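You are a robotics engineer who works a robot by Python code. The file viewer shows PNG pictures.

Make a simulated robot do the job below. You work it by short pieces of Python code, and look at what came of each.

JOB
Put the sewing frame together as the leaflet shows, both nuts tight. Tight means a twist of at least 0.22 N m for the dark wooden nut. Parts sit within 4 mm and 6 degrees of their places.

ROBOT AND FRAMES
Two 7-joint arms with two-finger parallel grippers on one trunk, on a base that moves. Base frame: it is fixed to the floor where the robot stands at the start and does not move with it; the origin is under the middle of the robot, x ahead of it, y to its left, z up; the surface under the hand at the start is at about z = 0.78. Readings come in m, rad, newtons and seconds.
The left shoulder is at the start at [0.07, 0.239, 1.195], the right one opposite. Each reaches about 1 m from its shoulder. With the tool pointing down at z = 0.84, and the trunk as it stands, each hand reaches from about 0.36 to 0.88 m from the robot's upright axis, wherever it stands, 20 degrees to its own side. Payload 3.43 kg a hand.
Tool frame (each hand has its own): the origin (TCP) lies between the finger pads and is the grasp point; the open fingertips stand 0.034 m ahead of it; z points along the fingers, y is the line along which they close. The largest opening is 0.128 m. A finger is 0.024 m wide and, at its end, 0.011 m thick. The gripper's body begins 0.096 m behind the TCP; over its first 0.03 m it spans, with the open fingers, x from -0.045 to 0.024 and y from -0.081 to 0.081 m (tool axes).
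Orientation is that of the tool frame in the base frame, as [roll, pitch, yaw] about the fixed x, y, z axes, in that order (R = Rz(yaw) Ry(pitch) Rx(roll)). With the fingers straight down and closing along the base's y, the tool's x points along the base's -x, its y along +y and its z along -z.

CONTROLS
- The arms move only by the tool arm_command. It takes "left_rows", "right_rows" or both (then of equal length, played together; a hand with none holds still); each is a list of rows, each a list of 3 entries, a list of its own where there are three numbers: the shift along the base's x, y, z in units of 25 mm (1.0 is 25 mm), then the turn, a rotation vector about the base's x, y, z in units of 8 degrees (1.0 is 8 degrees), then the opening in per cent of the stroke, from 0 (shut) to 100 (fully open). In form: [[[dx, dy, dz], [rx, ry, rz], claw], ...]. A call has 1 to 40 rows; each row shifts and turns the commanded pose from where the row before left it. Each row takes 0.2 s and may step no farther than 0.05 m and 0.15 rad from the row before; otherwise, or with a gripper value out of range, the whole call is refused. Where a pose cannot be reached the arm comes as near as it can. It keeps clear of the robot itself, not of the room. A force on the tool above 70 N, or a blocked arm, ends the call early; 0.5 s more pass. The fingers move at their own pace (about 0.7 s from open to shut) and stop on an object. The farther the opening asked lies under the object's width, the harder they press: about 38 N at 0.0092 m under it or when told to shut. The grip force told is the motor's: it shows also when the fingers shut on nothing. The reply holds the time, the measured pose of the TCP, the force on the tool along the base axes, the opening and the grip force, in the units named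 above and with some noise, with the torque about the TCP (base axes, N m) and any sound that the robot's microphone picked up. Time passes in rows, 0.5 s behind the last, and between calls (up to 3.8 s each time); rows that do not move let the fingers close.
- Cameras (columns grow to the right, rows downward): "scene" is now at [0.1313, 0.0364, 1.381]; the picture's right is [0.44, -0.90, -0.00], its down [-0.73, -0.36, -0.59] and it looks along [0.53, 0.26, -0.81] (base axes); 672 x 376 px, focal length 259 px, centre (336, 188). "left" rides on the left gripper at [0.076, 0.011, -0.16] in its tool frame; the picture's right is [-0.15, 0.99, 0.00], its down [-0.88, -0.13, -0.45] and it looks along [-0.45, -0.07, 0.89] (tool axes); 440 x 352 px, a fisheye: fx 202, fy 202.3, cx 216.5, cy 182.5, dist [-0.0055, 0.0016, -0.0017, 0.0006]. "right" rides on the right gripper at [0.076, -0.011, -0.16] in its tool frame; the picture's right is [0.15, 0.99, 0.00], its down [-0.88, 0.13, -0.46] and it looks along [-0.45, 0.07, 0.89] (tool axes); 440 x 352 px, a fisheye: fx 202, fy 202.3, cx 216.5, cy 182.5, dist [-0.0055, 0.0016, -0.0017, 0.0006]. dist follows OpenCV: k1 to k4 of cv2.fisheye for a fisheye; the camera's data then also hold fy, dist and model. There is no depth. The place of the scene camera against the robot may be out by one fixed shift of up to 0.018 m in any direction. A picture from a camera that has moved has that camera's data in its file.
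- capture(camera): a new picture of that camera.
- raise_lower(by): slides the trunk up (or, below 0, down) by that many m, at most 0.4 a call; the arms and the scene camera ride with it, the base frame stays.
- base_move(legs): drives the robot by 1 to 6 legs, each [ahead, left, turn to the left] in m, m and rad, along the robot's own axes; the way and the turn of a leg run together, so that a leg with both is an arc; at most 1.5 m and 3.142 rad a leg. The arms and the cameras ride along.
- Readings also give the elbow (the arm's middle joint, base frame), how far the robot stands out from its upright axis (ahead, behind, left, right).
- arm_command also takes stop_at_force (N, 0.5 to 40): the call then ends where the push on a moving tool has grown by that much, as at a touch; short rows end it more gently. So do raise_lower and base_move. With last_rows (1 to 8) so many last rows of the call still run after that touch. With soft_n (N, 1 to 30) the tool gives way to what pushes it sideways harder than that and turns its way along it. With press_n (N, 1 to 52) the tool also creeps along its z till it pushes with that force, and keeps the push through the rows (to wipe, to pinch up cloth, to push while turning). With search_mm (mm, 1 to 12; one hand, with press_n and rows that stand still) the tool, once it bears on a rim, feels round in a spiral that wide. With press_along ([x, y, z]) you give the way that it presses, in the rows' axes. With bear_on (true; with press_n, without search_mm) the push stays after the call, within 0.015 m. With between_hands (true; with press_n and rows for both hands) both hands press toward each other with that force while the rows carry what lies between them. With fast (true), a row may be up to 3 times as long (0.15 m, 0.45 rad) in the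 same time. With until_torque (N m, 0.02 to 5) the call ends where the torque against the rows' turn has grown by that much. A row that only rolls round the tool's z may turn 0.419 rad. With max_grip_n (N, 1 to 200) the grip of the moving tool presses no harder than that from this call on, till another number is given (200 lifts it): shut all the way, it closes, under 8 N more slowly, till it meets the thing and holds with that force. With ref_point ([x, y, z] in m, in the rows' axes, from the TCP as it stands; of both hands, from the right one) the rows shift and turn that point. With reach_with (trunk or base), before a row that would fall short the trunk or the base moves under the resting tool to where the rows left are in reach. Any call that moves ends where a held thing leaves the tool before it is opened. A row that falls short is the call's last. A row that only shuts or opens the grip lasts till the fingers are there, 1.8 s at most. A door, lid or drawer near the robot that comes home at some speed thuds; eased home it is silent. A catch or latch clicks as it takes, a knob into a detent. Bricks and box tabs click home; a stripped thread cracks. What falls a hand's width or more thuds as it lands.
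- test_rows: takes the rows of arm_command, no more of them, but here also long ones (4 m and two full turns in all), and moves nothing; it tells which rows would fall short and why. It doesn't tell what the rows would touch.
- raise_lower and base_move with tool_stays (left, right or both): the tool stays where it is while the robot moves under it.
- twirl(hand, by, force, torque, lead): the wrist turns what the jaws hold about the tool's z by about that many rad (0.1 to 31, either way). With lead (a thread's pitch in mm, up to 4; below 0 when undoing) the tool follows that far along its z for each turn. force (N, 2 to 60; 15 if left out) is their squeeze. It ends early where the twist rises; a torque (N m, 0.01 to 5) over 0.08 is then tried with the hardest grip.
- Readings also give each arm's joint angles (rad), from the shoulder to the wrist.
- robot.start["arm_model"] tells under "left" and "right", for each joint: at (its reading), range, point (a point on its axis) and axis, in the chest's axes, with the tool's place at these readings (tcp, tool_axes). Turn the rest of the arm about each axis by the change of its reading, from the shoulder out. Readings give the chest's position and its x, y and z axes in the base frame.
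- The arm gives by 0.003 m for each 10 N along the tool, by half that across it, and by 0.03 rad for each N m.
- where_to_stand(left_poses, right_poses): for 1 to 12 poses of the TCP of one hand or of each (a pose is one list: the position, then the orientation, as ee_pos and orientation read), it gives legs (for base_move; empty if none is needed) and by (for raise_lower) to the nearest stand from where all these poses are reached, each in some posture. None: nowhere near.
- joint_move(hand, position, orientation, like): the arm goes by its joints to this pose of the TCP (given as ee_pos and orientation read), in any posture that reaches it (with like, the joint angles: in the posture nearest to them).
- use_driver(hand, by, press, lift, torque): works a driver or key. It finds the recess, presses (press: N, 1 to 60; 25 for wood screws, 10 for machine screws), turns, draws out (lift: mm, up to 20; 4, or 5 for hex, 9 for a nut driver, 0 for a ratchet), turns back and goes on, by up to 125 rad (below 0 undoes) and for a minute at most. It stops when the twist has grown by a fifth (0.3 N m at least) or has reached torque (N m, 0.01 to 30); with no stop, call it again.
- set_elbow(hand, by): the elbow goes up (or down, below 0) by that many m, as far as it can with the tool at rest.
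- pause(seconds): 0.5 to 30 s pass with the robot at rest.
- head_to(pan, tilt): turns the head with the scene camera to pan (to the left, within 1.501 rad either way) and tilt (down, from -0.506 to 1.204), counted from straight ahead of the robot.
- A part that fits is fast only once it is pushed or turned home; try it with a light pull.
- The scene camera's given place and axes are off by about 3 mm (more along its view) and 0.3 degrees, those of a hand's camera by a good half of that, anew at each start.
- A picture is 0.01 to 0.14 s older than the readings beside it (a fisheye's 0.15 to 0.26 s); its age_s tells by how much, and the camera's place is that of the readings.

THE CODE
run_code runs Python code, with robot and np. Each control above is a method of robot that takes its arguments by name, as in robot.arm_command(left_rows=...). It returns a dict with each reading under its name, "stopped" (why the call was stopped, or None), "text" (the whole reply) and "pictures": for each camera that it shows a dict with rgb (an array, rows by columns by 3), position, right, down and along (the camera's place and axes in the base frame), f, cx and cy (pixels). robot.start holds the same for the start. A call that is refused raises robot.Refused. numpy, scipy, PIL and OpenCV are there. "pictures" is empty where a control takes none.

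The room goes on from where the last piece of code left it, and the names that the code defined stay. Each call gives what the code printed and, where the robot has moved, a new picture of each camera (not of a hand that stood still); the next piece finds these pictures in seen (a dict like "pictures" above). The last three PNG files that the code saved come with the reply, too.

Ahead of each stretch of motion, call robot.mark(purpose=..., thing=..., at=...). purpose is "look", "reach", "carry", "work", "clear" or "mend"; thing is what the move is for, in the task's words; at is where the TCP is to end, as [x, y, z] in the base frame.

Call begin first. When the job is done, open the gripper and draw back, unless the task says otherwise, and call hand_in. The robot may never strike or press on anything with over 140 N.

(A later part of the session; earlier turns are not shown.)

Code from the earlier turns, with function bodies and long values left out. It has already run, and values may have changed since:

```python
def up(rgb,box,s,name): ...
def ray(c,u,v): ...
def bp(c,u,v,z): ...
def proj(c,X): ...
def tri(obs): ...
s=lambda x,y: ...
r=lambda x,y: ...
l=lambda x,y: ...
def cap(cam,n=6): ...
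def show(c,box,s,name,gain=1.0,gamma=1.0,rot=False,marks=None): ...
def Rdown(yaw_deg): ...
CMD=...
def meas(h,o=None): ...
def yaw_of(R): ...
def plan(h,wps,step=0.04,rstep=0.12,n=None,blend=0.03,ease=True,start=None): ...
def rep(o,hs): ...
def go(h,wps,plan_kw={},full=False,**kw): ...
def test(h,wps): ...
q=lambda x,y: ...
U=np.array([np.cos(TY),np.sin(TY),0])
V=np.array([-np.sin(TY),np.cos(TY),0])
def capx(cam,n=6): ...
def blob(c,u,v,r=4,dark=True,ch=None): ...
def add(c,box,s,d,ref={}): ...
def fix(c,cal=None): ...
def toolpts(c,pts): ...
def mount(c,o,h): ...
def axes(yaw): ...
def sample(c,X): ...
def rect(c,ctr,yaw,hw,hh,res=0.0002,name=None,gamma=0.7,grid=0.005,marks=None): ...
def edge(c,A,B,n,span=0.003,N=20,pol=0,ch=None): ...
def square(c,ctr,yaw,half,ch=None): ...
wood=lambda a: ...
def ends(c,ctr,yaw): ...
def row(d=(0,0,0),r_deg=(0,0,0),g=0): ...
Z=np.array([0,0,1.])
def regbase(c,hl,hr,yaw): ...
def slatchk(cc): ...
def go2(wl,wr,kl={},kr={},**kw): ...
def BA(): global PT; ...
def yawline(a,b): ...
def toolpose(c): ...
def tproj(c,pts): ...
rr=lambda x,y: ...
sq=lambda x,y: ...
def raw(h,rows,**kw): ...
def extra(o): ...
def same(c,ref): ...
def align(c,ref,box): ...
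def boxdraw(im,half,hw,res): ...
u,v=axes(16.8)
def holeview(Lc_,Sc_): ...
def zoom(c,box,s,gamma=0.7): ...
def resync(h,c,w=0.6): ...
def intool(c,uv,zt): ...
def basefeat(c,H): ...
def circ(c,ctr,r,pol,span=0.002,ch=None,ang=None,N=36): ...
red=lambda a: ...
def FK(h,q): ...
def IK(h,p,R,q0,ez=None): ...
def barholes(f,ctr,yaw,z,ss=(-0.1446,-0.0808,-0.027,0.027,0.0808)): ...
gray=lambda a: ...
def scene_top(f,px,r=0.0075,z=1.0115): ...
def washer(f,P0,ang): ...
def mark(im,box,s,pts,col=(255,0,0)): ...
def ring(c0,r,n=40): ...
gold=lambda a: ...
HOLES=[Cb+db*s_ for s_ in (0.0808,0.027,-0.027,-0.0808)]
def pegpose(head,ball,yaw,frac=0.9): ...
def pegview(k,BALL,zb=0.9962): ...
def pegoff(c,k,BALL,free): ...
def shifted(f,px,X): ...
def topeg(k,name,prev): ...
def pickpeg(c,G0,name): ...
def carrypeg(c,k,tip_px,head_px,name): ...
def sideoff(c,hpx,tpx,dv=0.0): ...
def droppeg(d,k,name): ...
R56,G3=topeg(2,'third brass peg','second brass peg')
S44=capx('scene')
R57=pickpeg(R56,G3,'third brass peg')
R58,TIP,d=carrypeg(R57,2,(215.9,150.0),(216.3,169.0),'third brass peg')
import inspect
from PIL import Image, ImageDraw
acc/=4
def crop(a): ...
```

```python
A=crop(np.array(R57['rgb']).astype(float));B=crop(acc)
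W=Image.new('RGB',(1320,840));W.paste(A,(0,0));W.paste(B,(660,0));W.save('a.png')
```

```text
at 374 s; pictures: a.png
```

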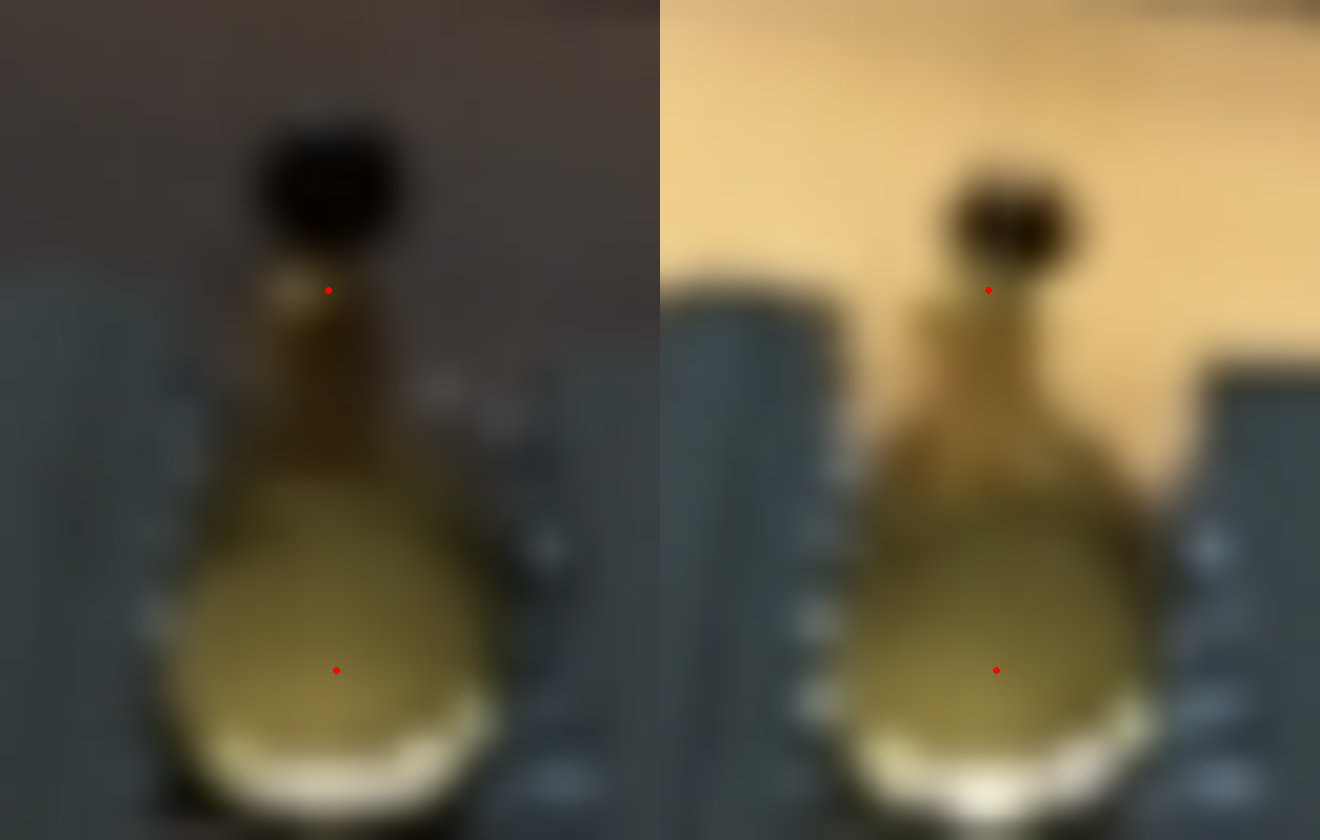

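```python
R59=droppeg(d-u*0.0004+v*0.0001,2,'third brass peg')
```

```text
t 375.5 stopped: stopped in row 7 (right hand): the force on the tool changed by as much as was asked; the commanded pose now lies on the row's line, as far along as the tool got
right [0.5123 0.1084 1.0687] yaw 16.89 z-axis [ 0.0398  0.0169 -0.9991] F [0.4, -2.7, -1.0] T [-0.12, -0.04, -0.04] open 0.0169 grip 18.3 | cmd err [0. 0. 0.]
at 376 s; pictures: scene, right, a.png, b.png
```

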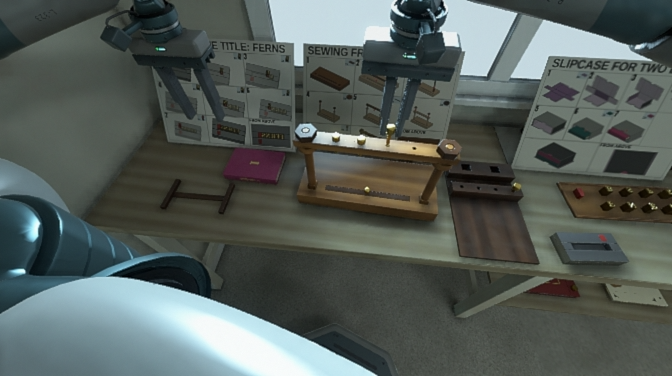

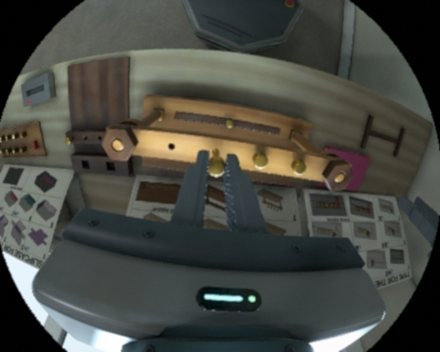

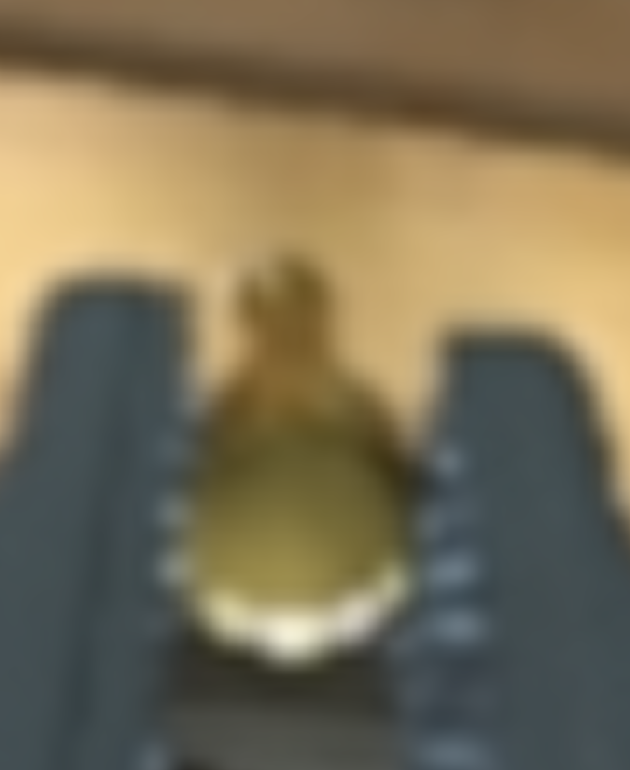

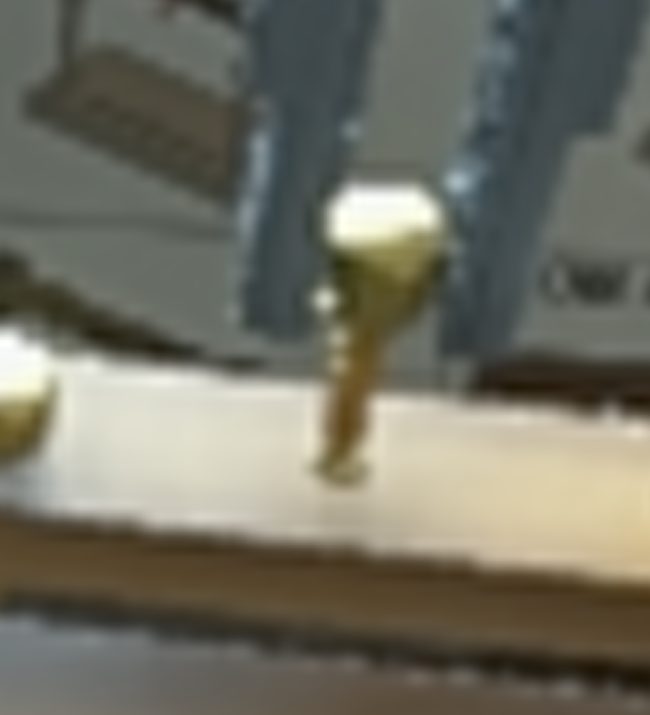

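```python
robot.mark(purpose='carry',thing='third brass peg into its hole',at=(CMD['right'][0]-Z*0.035).tolist())
o=raw('right',[row(np.array([0.0003,-0.0006,-0.002]))]+[row(-Z*0.003)]*2+[row(-Z*0.005)]*7,stop_at_force=4.5)
R60=capx('right');s_=capx('scene');show(R60,(195,130,240,185),14,'a.png',gamma=0.9)
q_=proj(fix(s_),HOLES[2]).astype(int);show(s_,(q_[0]-40,q_[1]-35,q_[0]+25,q_[1]+20),13,'b.png',gamma=0.8)
```

```text
t 378.2 stopped: stopped in row 10 (right hand): the force on the tool changed by as much as was asked; the commanded pose now lies on the row's line, as far along as the tool got
right [0.512  0.1082 1.0319] yaw 16.85 z-axis [ 0.0445  0.0256 -0.9987] F [1.2, -0.6, 1.6] T [-0.14, -0.01, -0.06] open 0.0167 grip 18.2 | cmd err [0. 0. 0.]
at 378 s; pictures: scene, right, a.png, b.png
```

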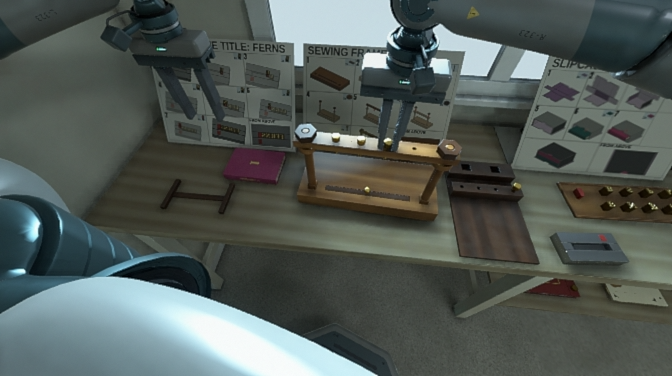

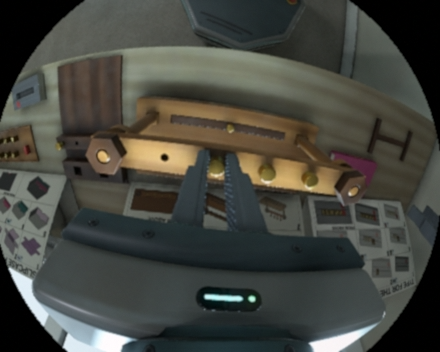

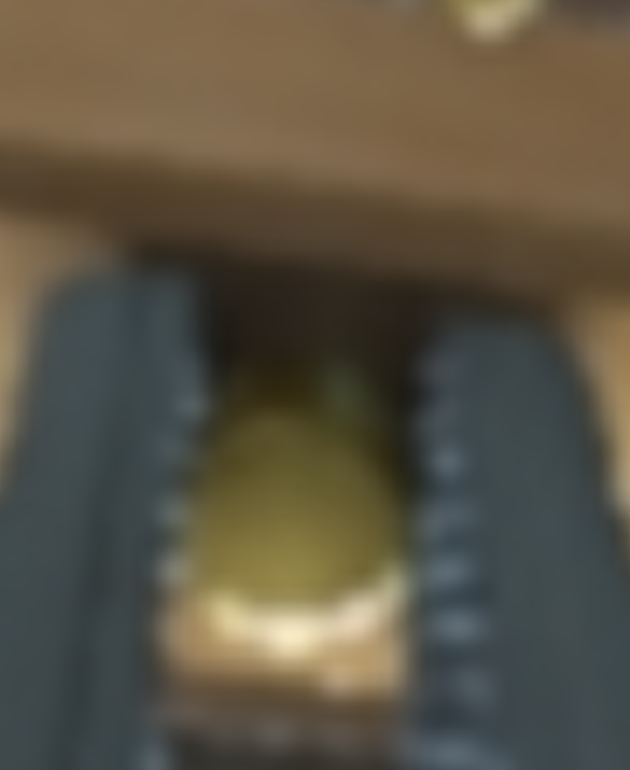

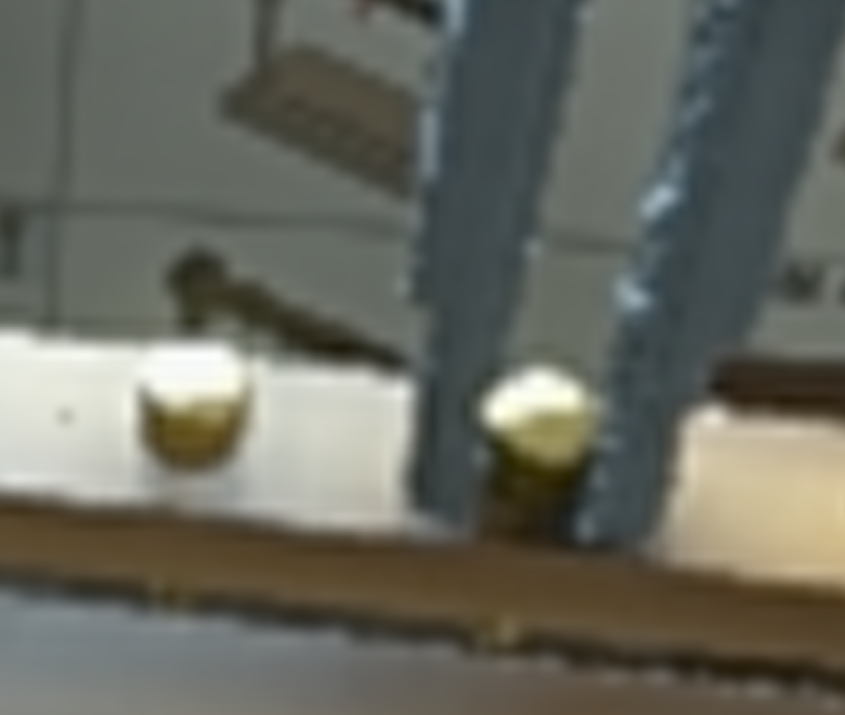

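```python
R61,G4=topeg(3,'fourth brass peg','third brass peg')
print(G4)
Image.fromarray(zoom(R61,(175,115,260,195),8)).save('a.png')
f=fix(R61);p,R=toolpose(R61);yw=yaw_of(R)
gi=circ(f,G4,0.0085,-1,ch=gold,span=0.003,ang=(yw-105,yw+105));print(gi,gi[0]-p)
```

```text
t 379.1 stopped: None
right [0.512  0.1086 1.0302] yaw 16.96 z-axis [ 0.0431  0.0232 -0.9988] F [0.1, -0.8, 0.3] T [0.01, -0.03, 0.03] open 0.0319 grip 0.1 | cmd err [ 0.      0.0004 -0.0017]
t 382.9 stopped: None
right [ 0.6876 -0.2111  0.8948] yaw 16.88 z-axis [-0.0024 -0.0024 -1.    ] F [0.1, -0.1, 0.3] T [-0.02, 0.02, 0.01] open 0.0325 grip 0.1 | cmd err [-0.0004 -0.0002 -0.0002]
[ 0.688  -0.2109  0.8388]
(array([ 0.6906, -0.2098,  0.8388]), np.float64(0.008159301013062904), 0.00016289362844794467) [-0.0003  0.0016 -0.0552]
at 383 s; pictures: scene, right, a.png
```

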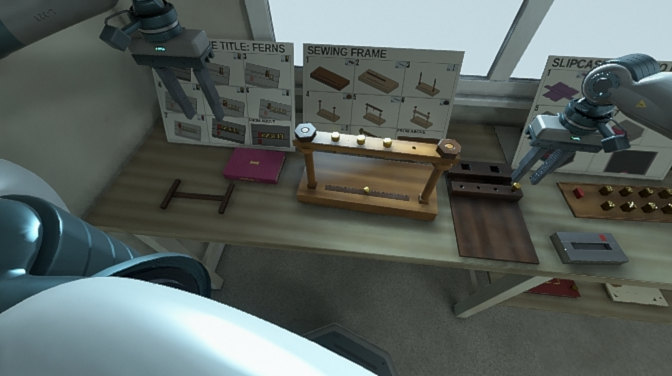

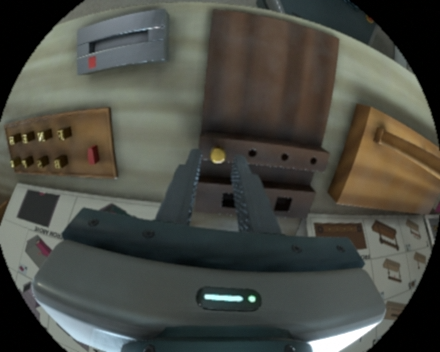

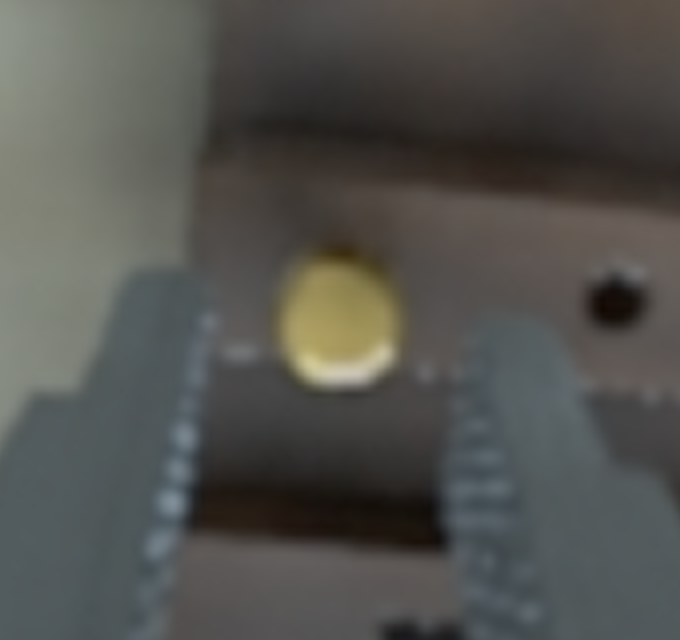

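```python
R62=pickpeg(R61,G4,'fourth brass peg')
Image.fromarray(np.hstack([zoom(x,(200,138,235,182),20,0.8) for x in (R57,R62)])).save('b.png')
```

```text
(array([ 0.6906, -0.2098,  0.8388]), np.float64(0.008159301013062904), 0.00016289362844794467) [-0.0003  0.0016 -0.0552]
t 384.7 stopped: None
right [ 0.689  -0.2092  0.8627] yaw 16.88 z-axis [-0.0043 -0.003  -1.    ] F [0.1, 0.3, -1.1] T [-0.02, -0.01, -0.01] open 0.0325 grip 0.0 | cmd err [0.0005 0.0003 0.0002]
(array([ 0.6887, -0.2101,  0.8388]), np.float64(0.008212348170788995), 0.0001584412336217839) [-0.0002 -0.0002 -0.0231]
t 385.9 stopped: None
right [ 0.6888 -0.2092  0.8628] yaw 16.88 z-axis [-0.0002 -0.0028 -1.    ] F [-0.5, -0.3, 0.2] T [-0.02, 0.0, -0.01] open 0.017 grip 17.9 | cmd err [0.0003 0.0003 0.0003]
t 387.5 stopped: None
right [ 0.6875 -0.21    0.9174] yaw 16.88 z-axis [ 0.002  -0.0031 -1.    ] F [0.1, 0.0, 0.0] T [-0.01, -0.02, -0.01] open 0.017 grip 18.0 | cmd err [-0.001  -0.0005 -0.0001]
at 387 s; pictures: scene, right, a.png, b.png
```

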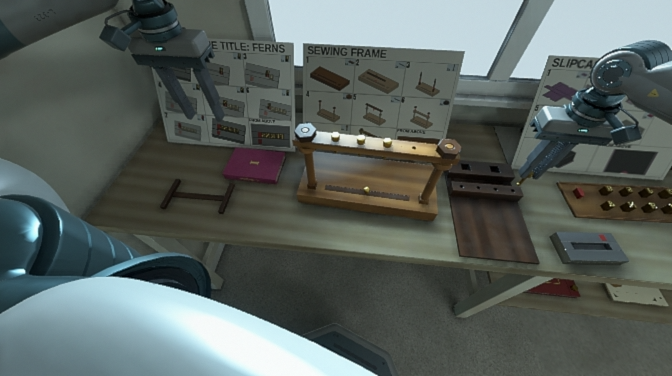

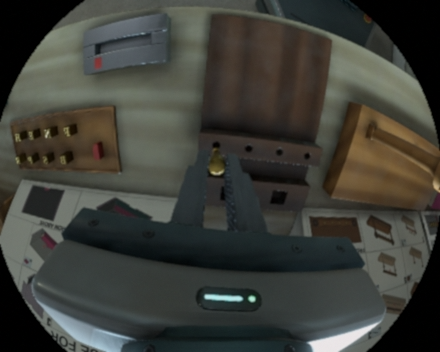

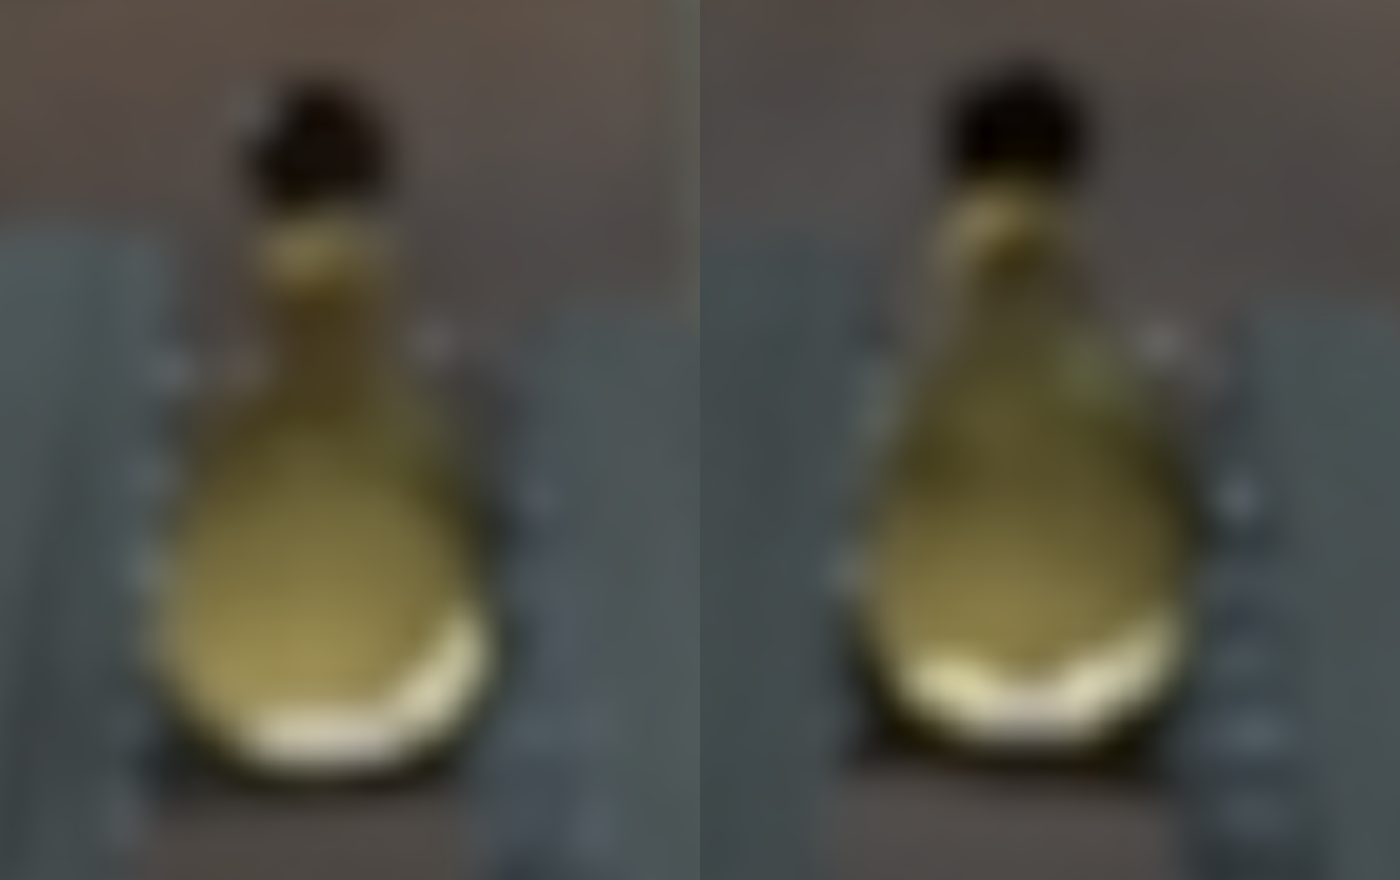

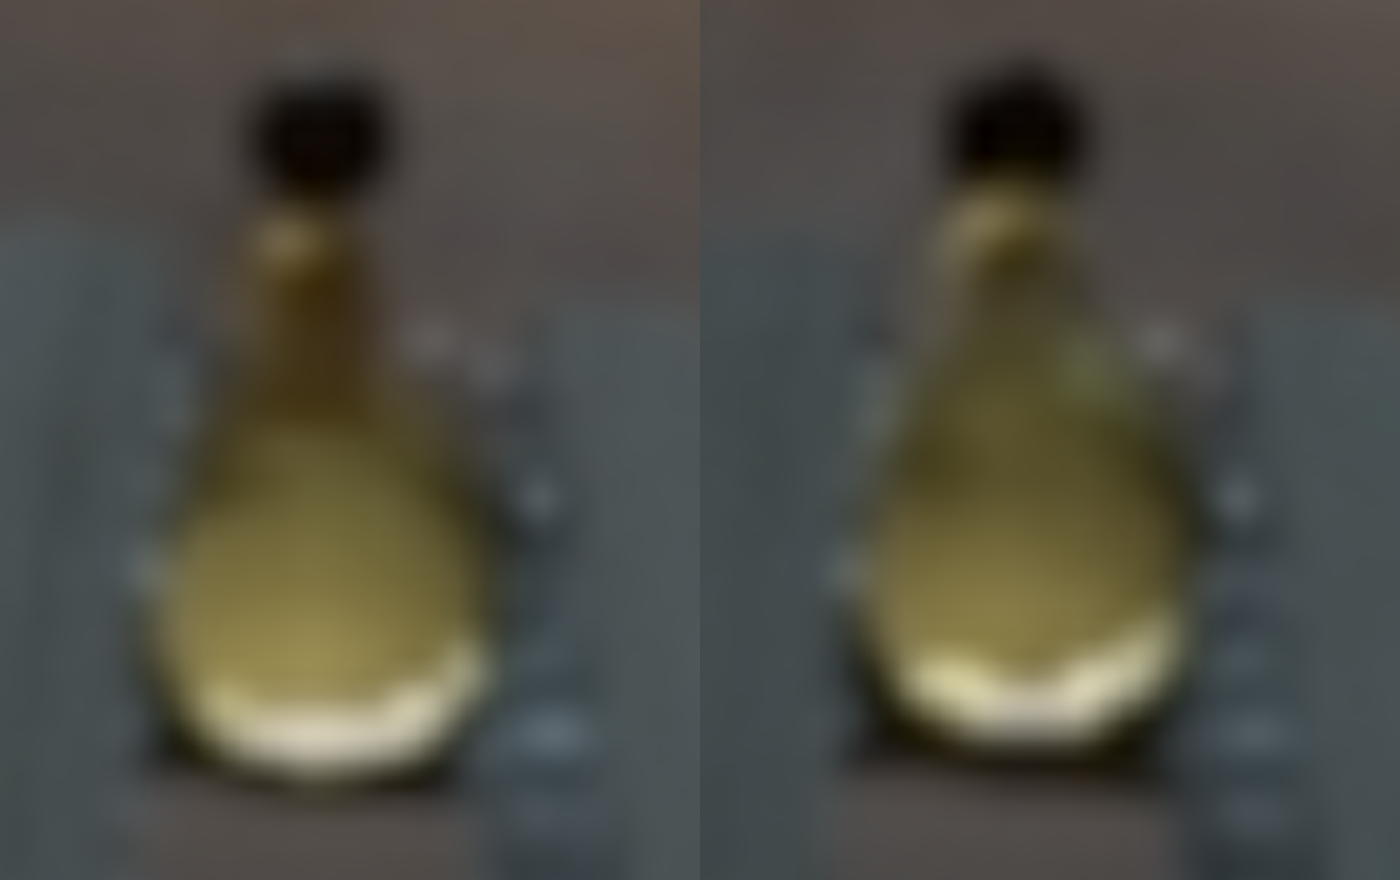

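```python
R63,TIP,d=carrypeg(R62,3,(215.8,149.1),(216.5,167.6),'fourth brass peg')
def crop2(a,pts):
    im=Image.fromarray(np.array(a)[136:178,200:233].astype(np.uint8)).resize((33*20,42*20),Image.BICUBIC)
    dr=ImageDraw.Draw(im)
    for p in pts:
        x=(p[0]-200+.5)*20;y=(p[1]-136+.5)*20
        dr.ellipse([x-3,y-3,x+3,y+3],fill='red')
    return im
W=Image.new('RGB',(1320,840));W.paste(crop2(R58['rgb'],[(215.9,150.0),(216.3,169.0)]),(0,0));W.paste(crop2(R63['rgb'],[(215.8,149.1),(216.5,167.6)]),(660,0));W.save('b.png')
```

```text
[ 0.0014 -0.0006  0.0755] [-0.0015  0.0007  0.0245]
lean 3.4919992785981813
[0.5307 0.0557 1.0817]
t 390.8 stopped: None
right [0.5316 0.0565 1.0816] yaw 16.74 z-axis [ 0.0278  0.0257 -0.9993] F [0.6, 1.3, 0.2] T [-0.01, 0.01, 0.02] open 0.017 grip 18.2 | cmd err [ 0.0009  0.0008 -0.0001]
gap 0.00989342650268954 hole (array([0.5332, 0.0563, 0.9961]), np.float64(0.004001533944304698), 7.232623553457017e-05) hole-tip (u,v) [ 0.0004 -0.0006]
at 391 s; pictures: scene, right, a.png, b.png
```

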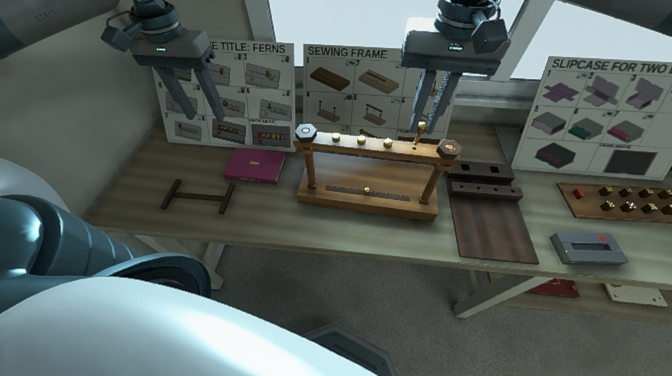

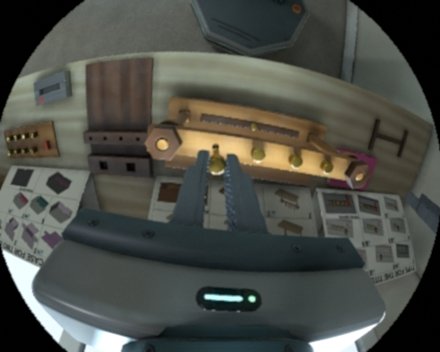

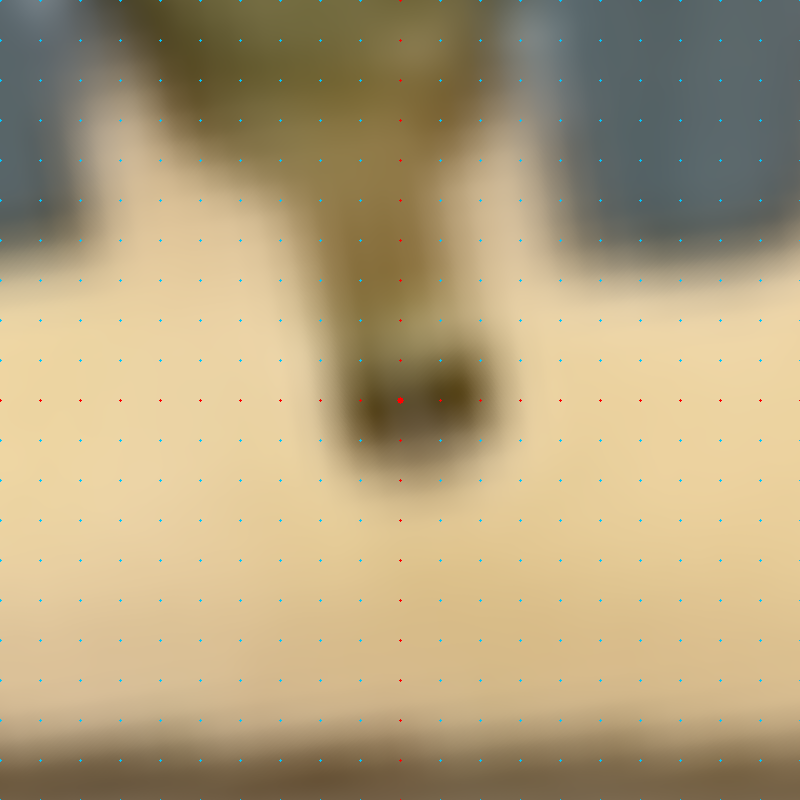

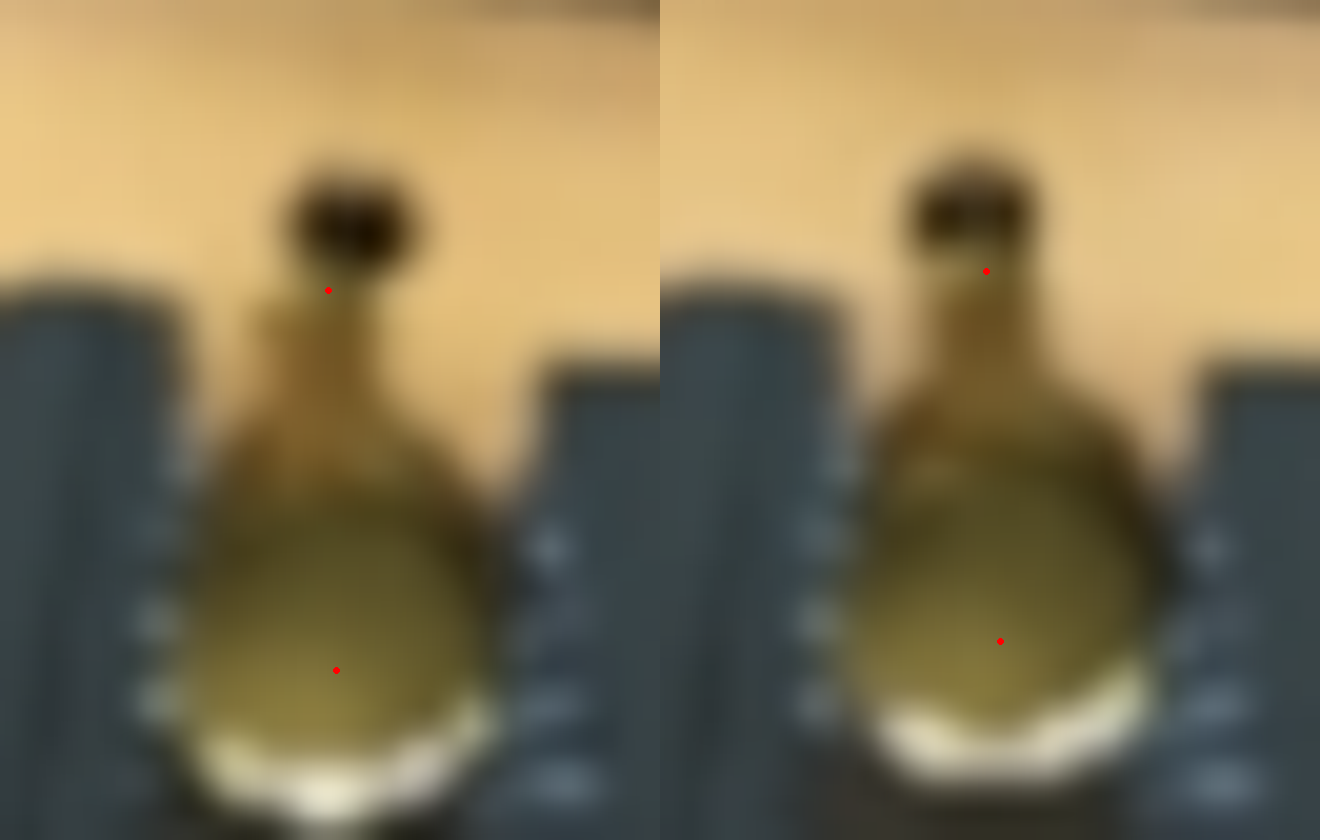

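```python
R64=droppeg(d-u*0.0003-v*0.0001,3,'fourth brass peg')
```

```text
t 394.3 stopped: stopped in row 14 (right hand): the force on the tool changed by as much as was asked; the commanded pose now lies on the row's line, as far along as the tool got
right [0.5314 0.0542 1.032 ] yaw 16.75 z-axis [ 0.0313  0.0278 -0.9991] F [0.0, 2.2, -1.0] T [0.01, 0.01, -0.01] open 0.017 grip 18.7 | cmd err [0. 0. 0.]
at 394 s; pictures: scene, right, a.png, b.png
```

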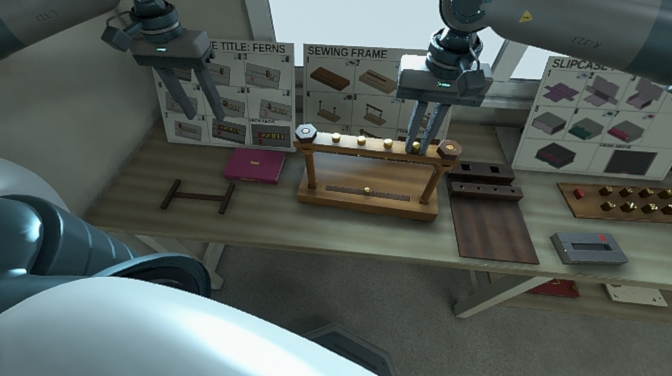

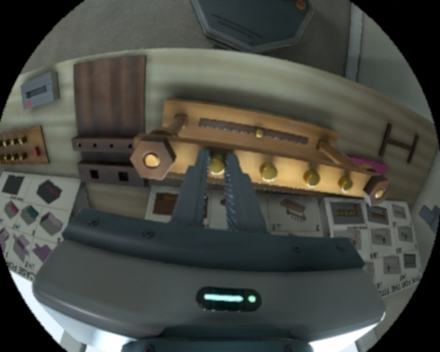

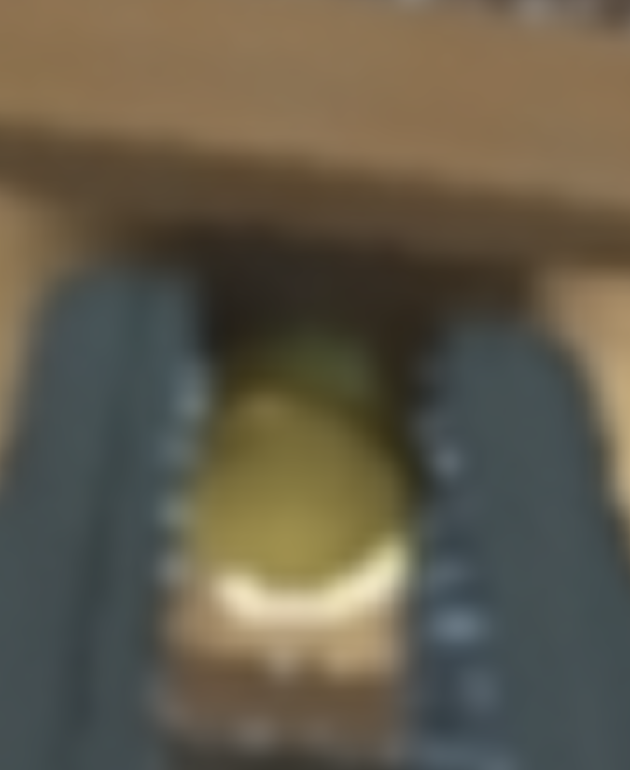

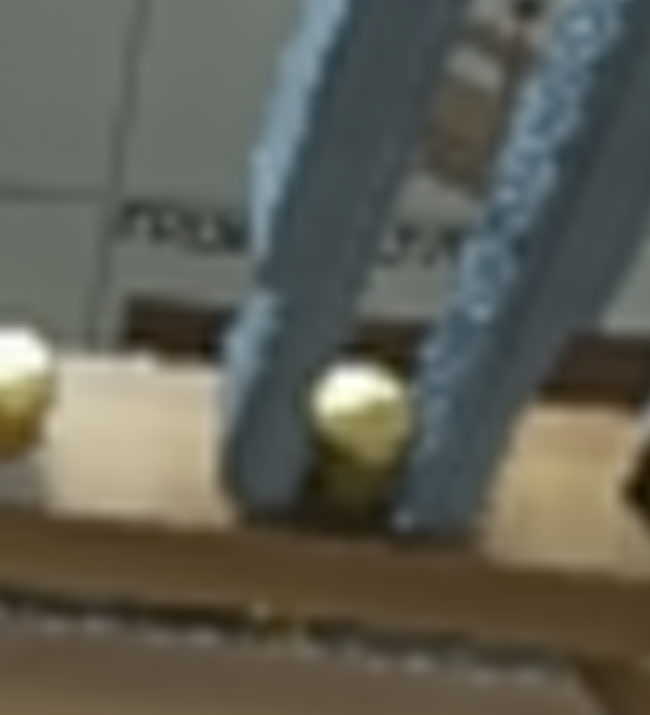

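```python
end=U*0.45+V*-0.33+Z*1.10;print(end)
robot.mark(purpose='clear',thing='fourth brass peg',at=end.tolist())
o=raw('right',[row(g=25)])
p0=CMD['right'][0].copy()
o=go('right',[(p0+Z*0.062,None,None),(end,Rdown(17),60)],plan_kw=dict(step=0.035,blend=0.02))
acc=0
for i in range(6):
    s_=capx('scene');acc=acc+np.array(s_['rgb']).astype(float)/6
s2=dict(s_);s2['rgb']=acc.astype(np.uint8)
show(s2,(280,110,480,225),7,'a.png',gamma=0.8)
show(s2,(295,35,470,150),8,'b.png',gamma=0.8)
Rf=capx('right');show(Rf,(230,90,400,215),7,'c.png',gamma=0.9)
```

```text
[ 0.5357 -0.1562  1.1   ]
t 395.1 stopped: None
right [0.5307 0.0541 1.0315] yaw 16.75 z-axis [ 0.0313  0.0278 -0.9991] F [1.7, 0.8, 0.7] T [0.04, 0.0, 0.01] open 0.0316 grip 0.0 | cmd err [-0.0007 -0.0001 -0.0005]
t 397.7 stopped: None
right [ 0.5366 -0.1555  1.0969] yaw 16.82 z-axis [ 0.0005  0.0018 -1.    ] F [0.4, -0.1, 0.2] T [0.02, -0.03, -0.01] open 0.0771 grip 0.1 | cmd err [ 0.0009  0.0007 -0.0031]
at 398 s; pictures: scene, right, a.png, b.png, c.png
```

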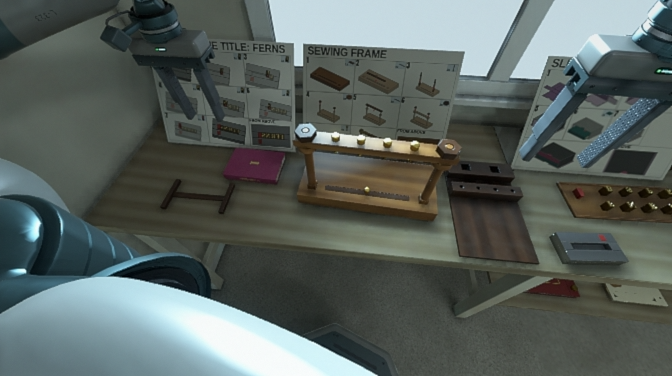

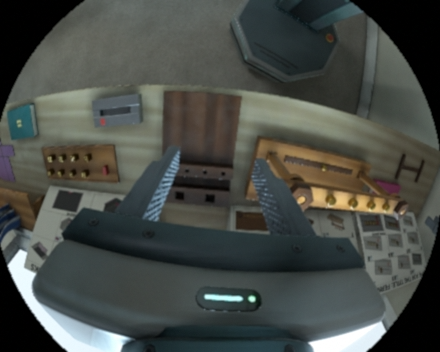

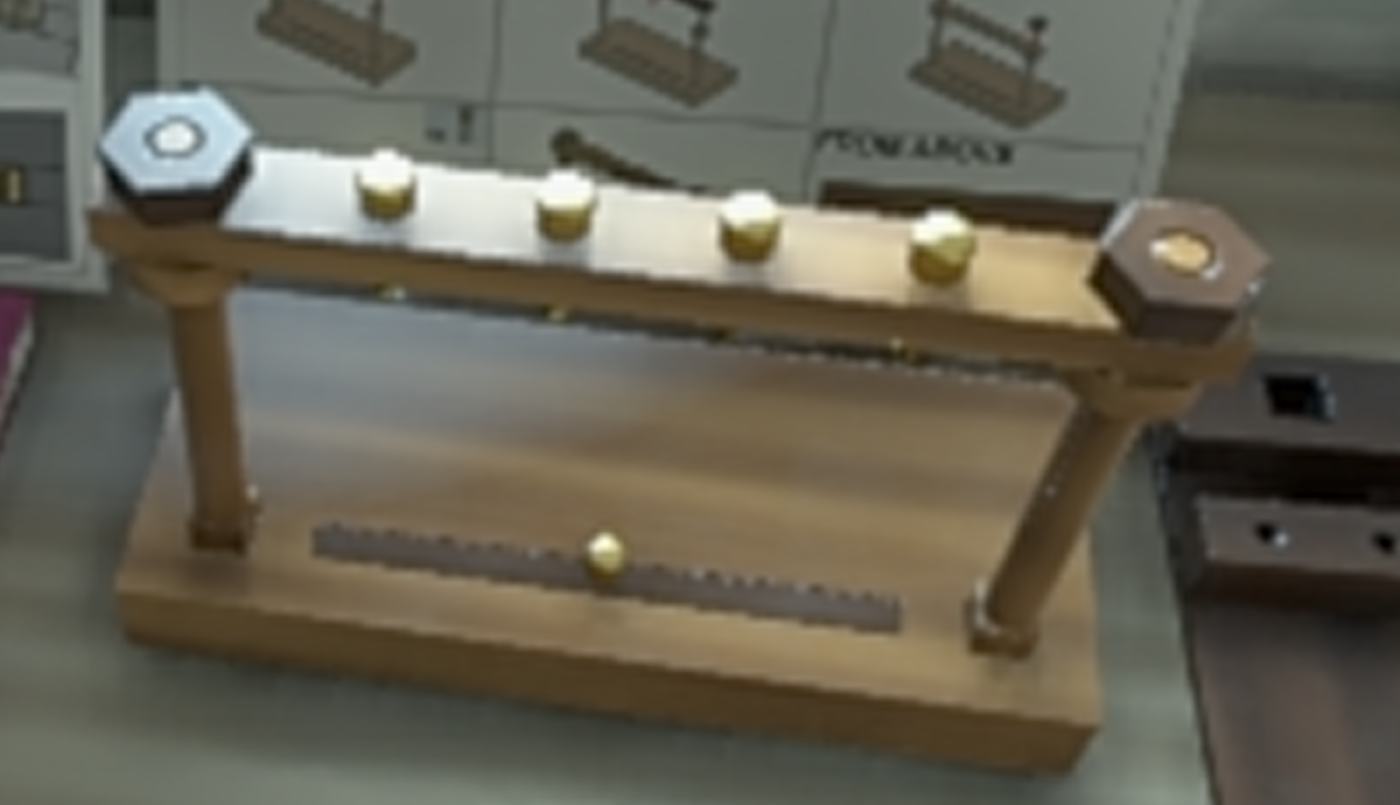

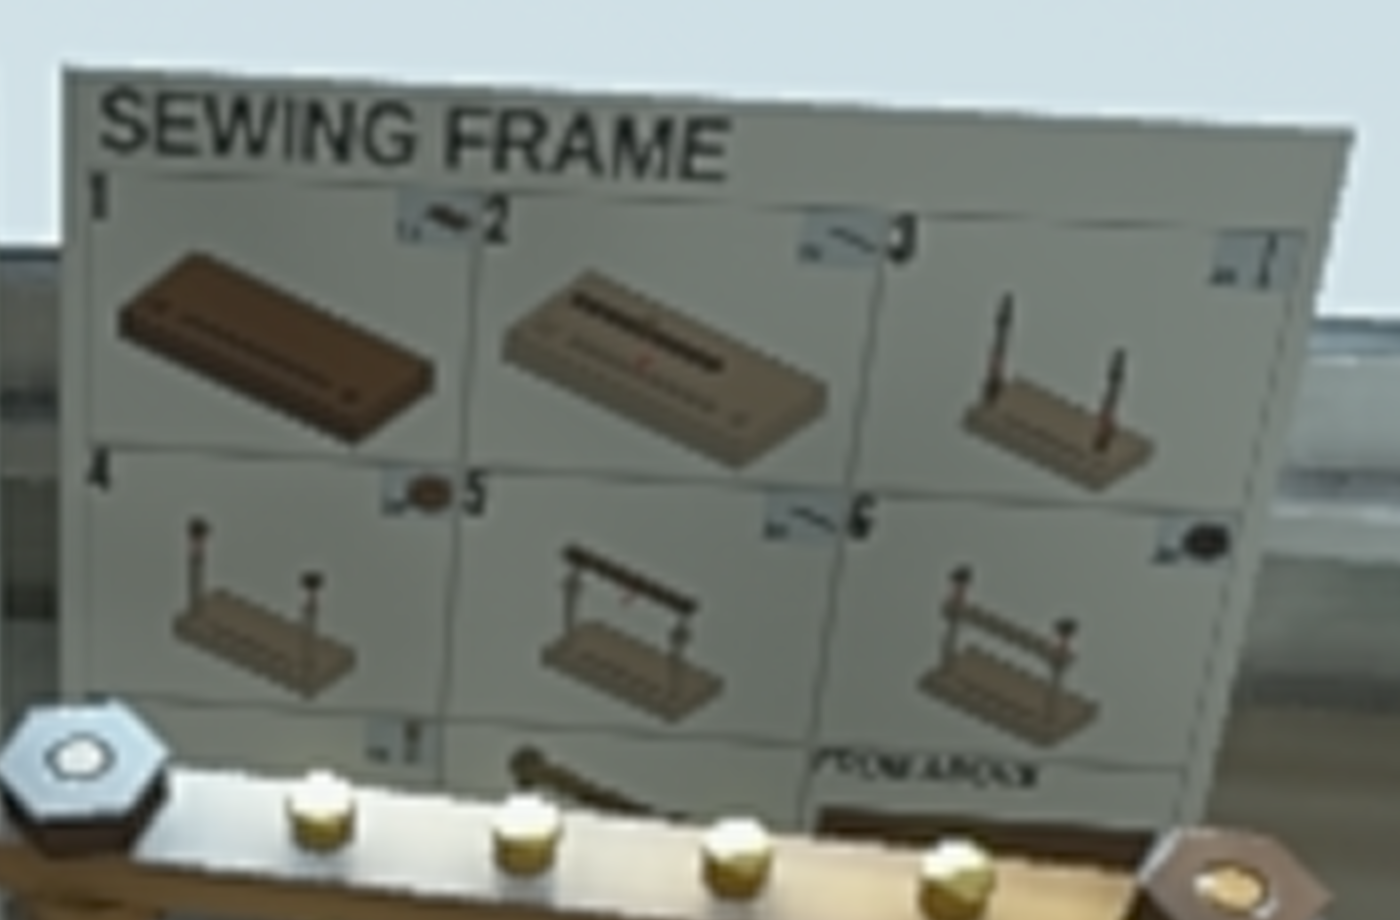

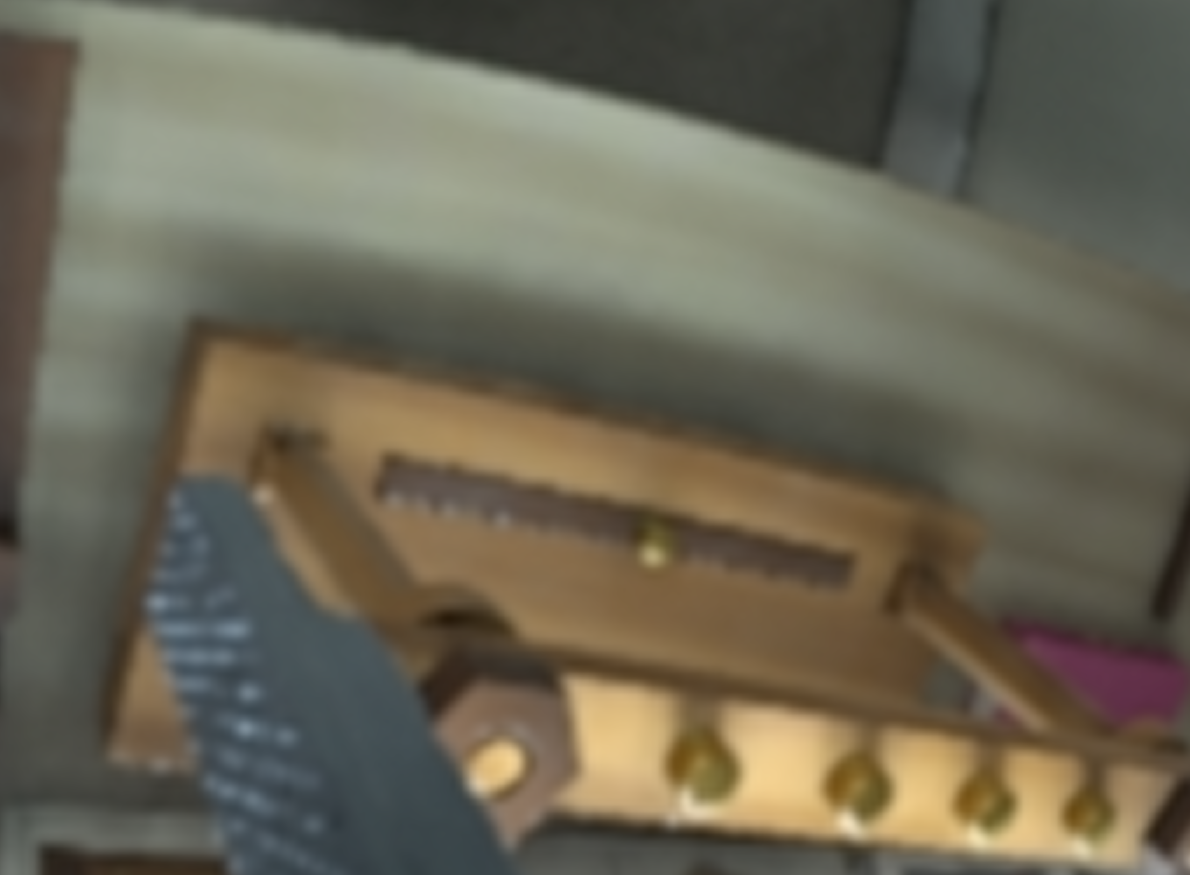

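```python
s0=robot.start['pictures']['scene']
print(s0['position'],s0['along'],s_['position'],s_['along'])
cen=U*0.62+V*0.0;cen[2]=0.785
yawU=np.degrees(np.arctan2(U[1],U[0]))
def top(c):
    us=np.linspace(0.22,-0.22,330);vs=np.linspace(0.72,-0.72,1080)
    P=cen[None,None]+us[:,None,None]*U+vs[None,:,None]*V-np.array(c['position'])
    z=P@np.array(c['along']);x=c['cx']+c['f']*(P@np.array(c['right']))/z;y=c['cy']+c['f']*(P@np.array(c['down']))/z
    import cv2
    return cv2.remap(np.array(c['rgb']).astype(np.uint8),x.astype(np.float32),y.astype(np.float32),cv2.INTER_CUBIC)
Image.fromarray(np.vstack([top(s0),top(s2)])).save('a.png')
```

```text
[0.1313 0.0364 1.381 ] [ 0.5267  0.2623 -0.8086] [0.1299 0.0389 1.3802] [ 0.5275  0.2608 -0.8085]
at 398 s; pictures: a.png
```

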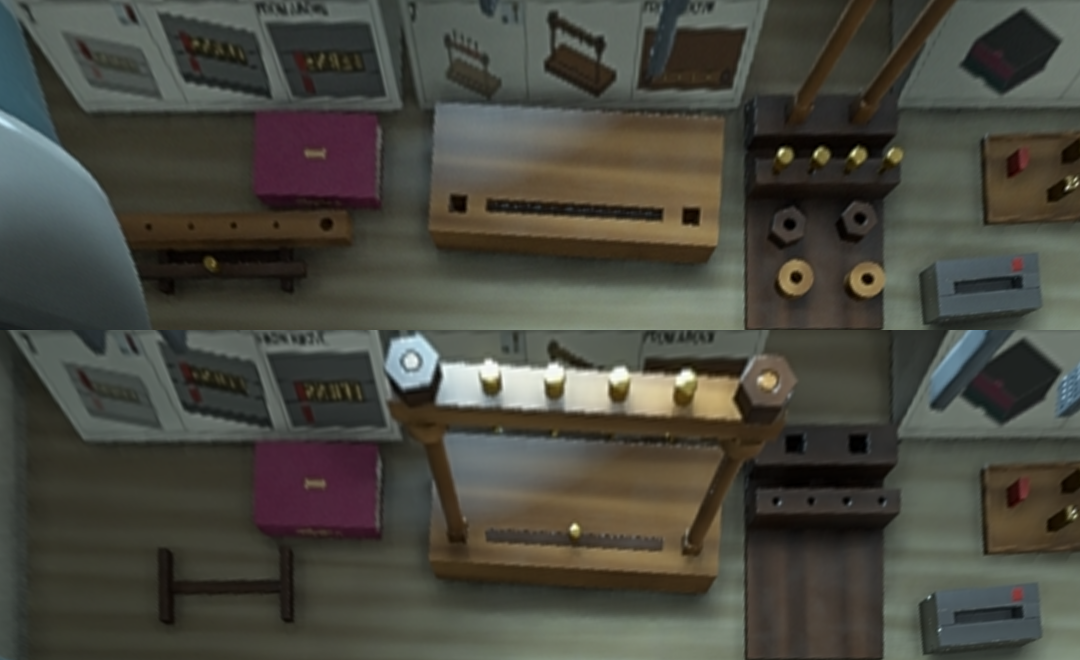

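Request:
hand_in()

```text
Handed in.
```

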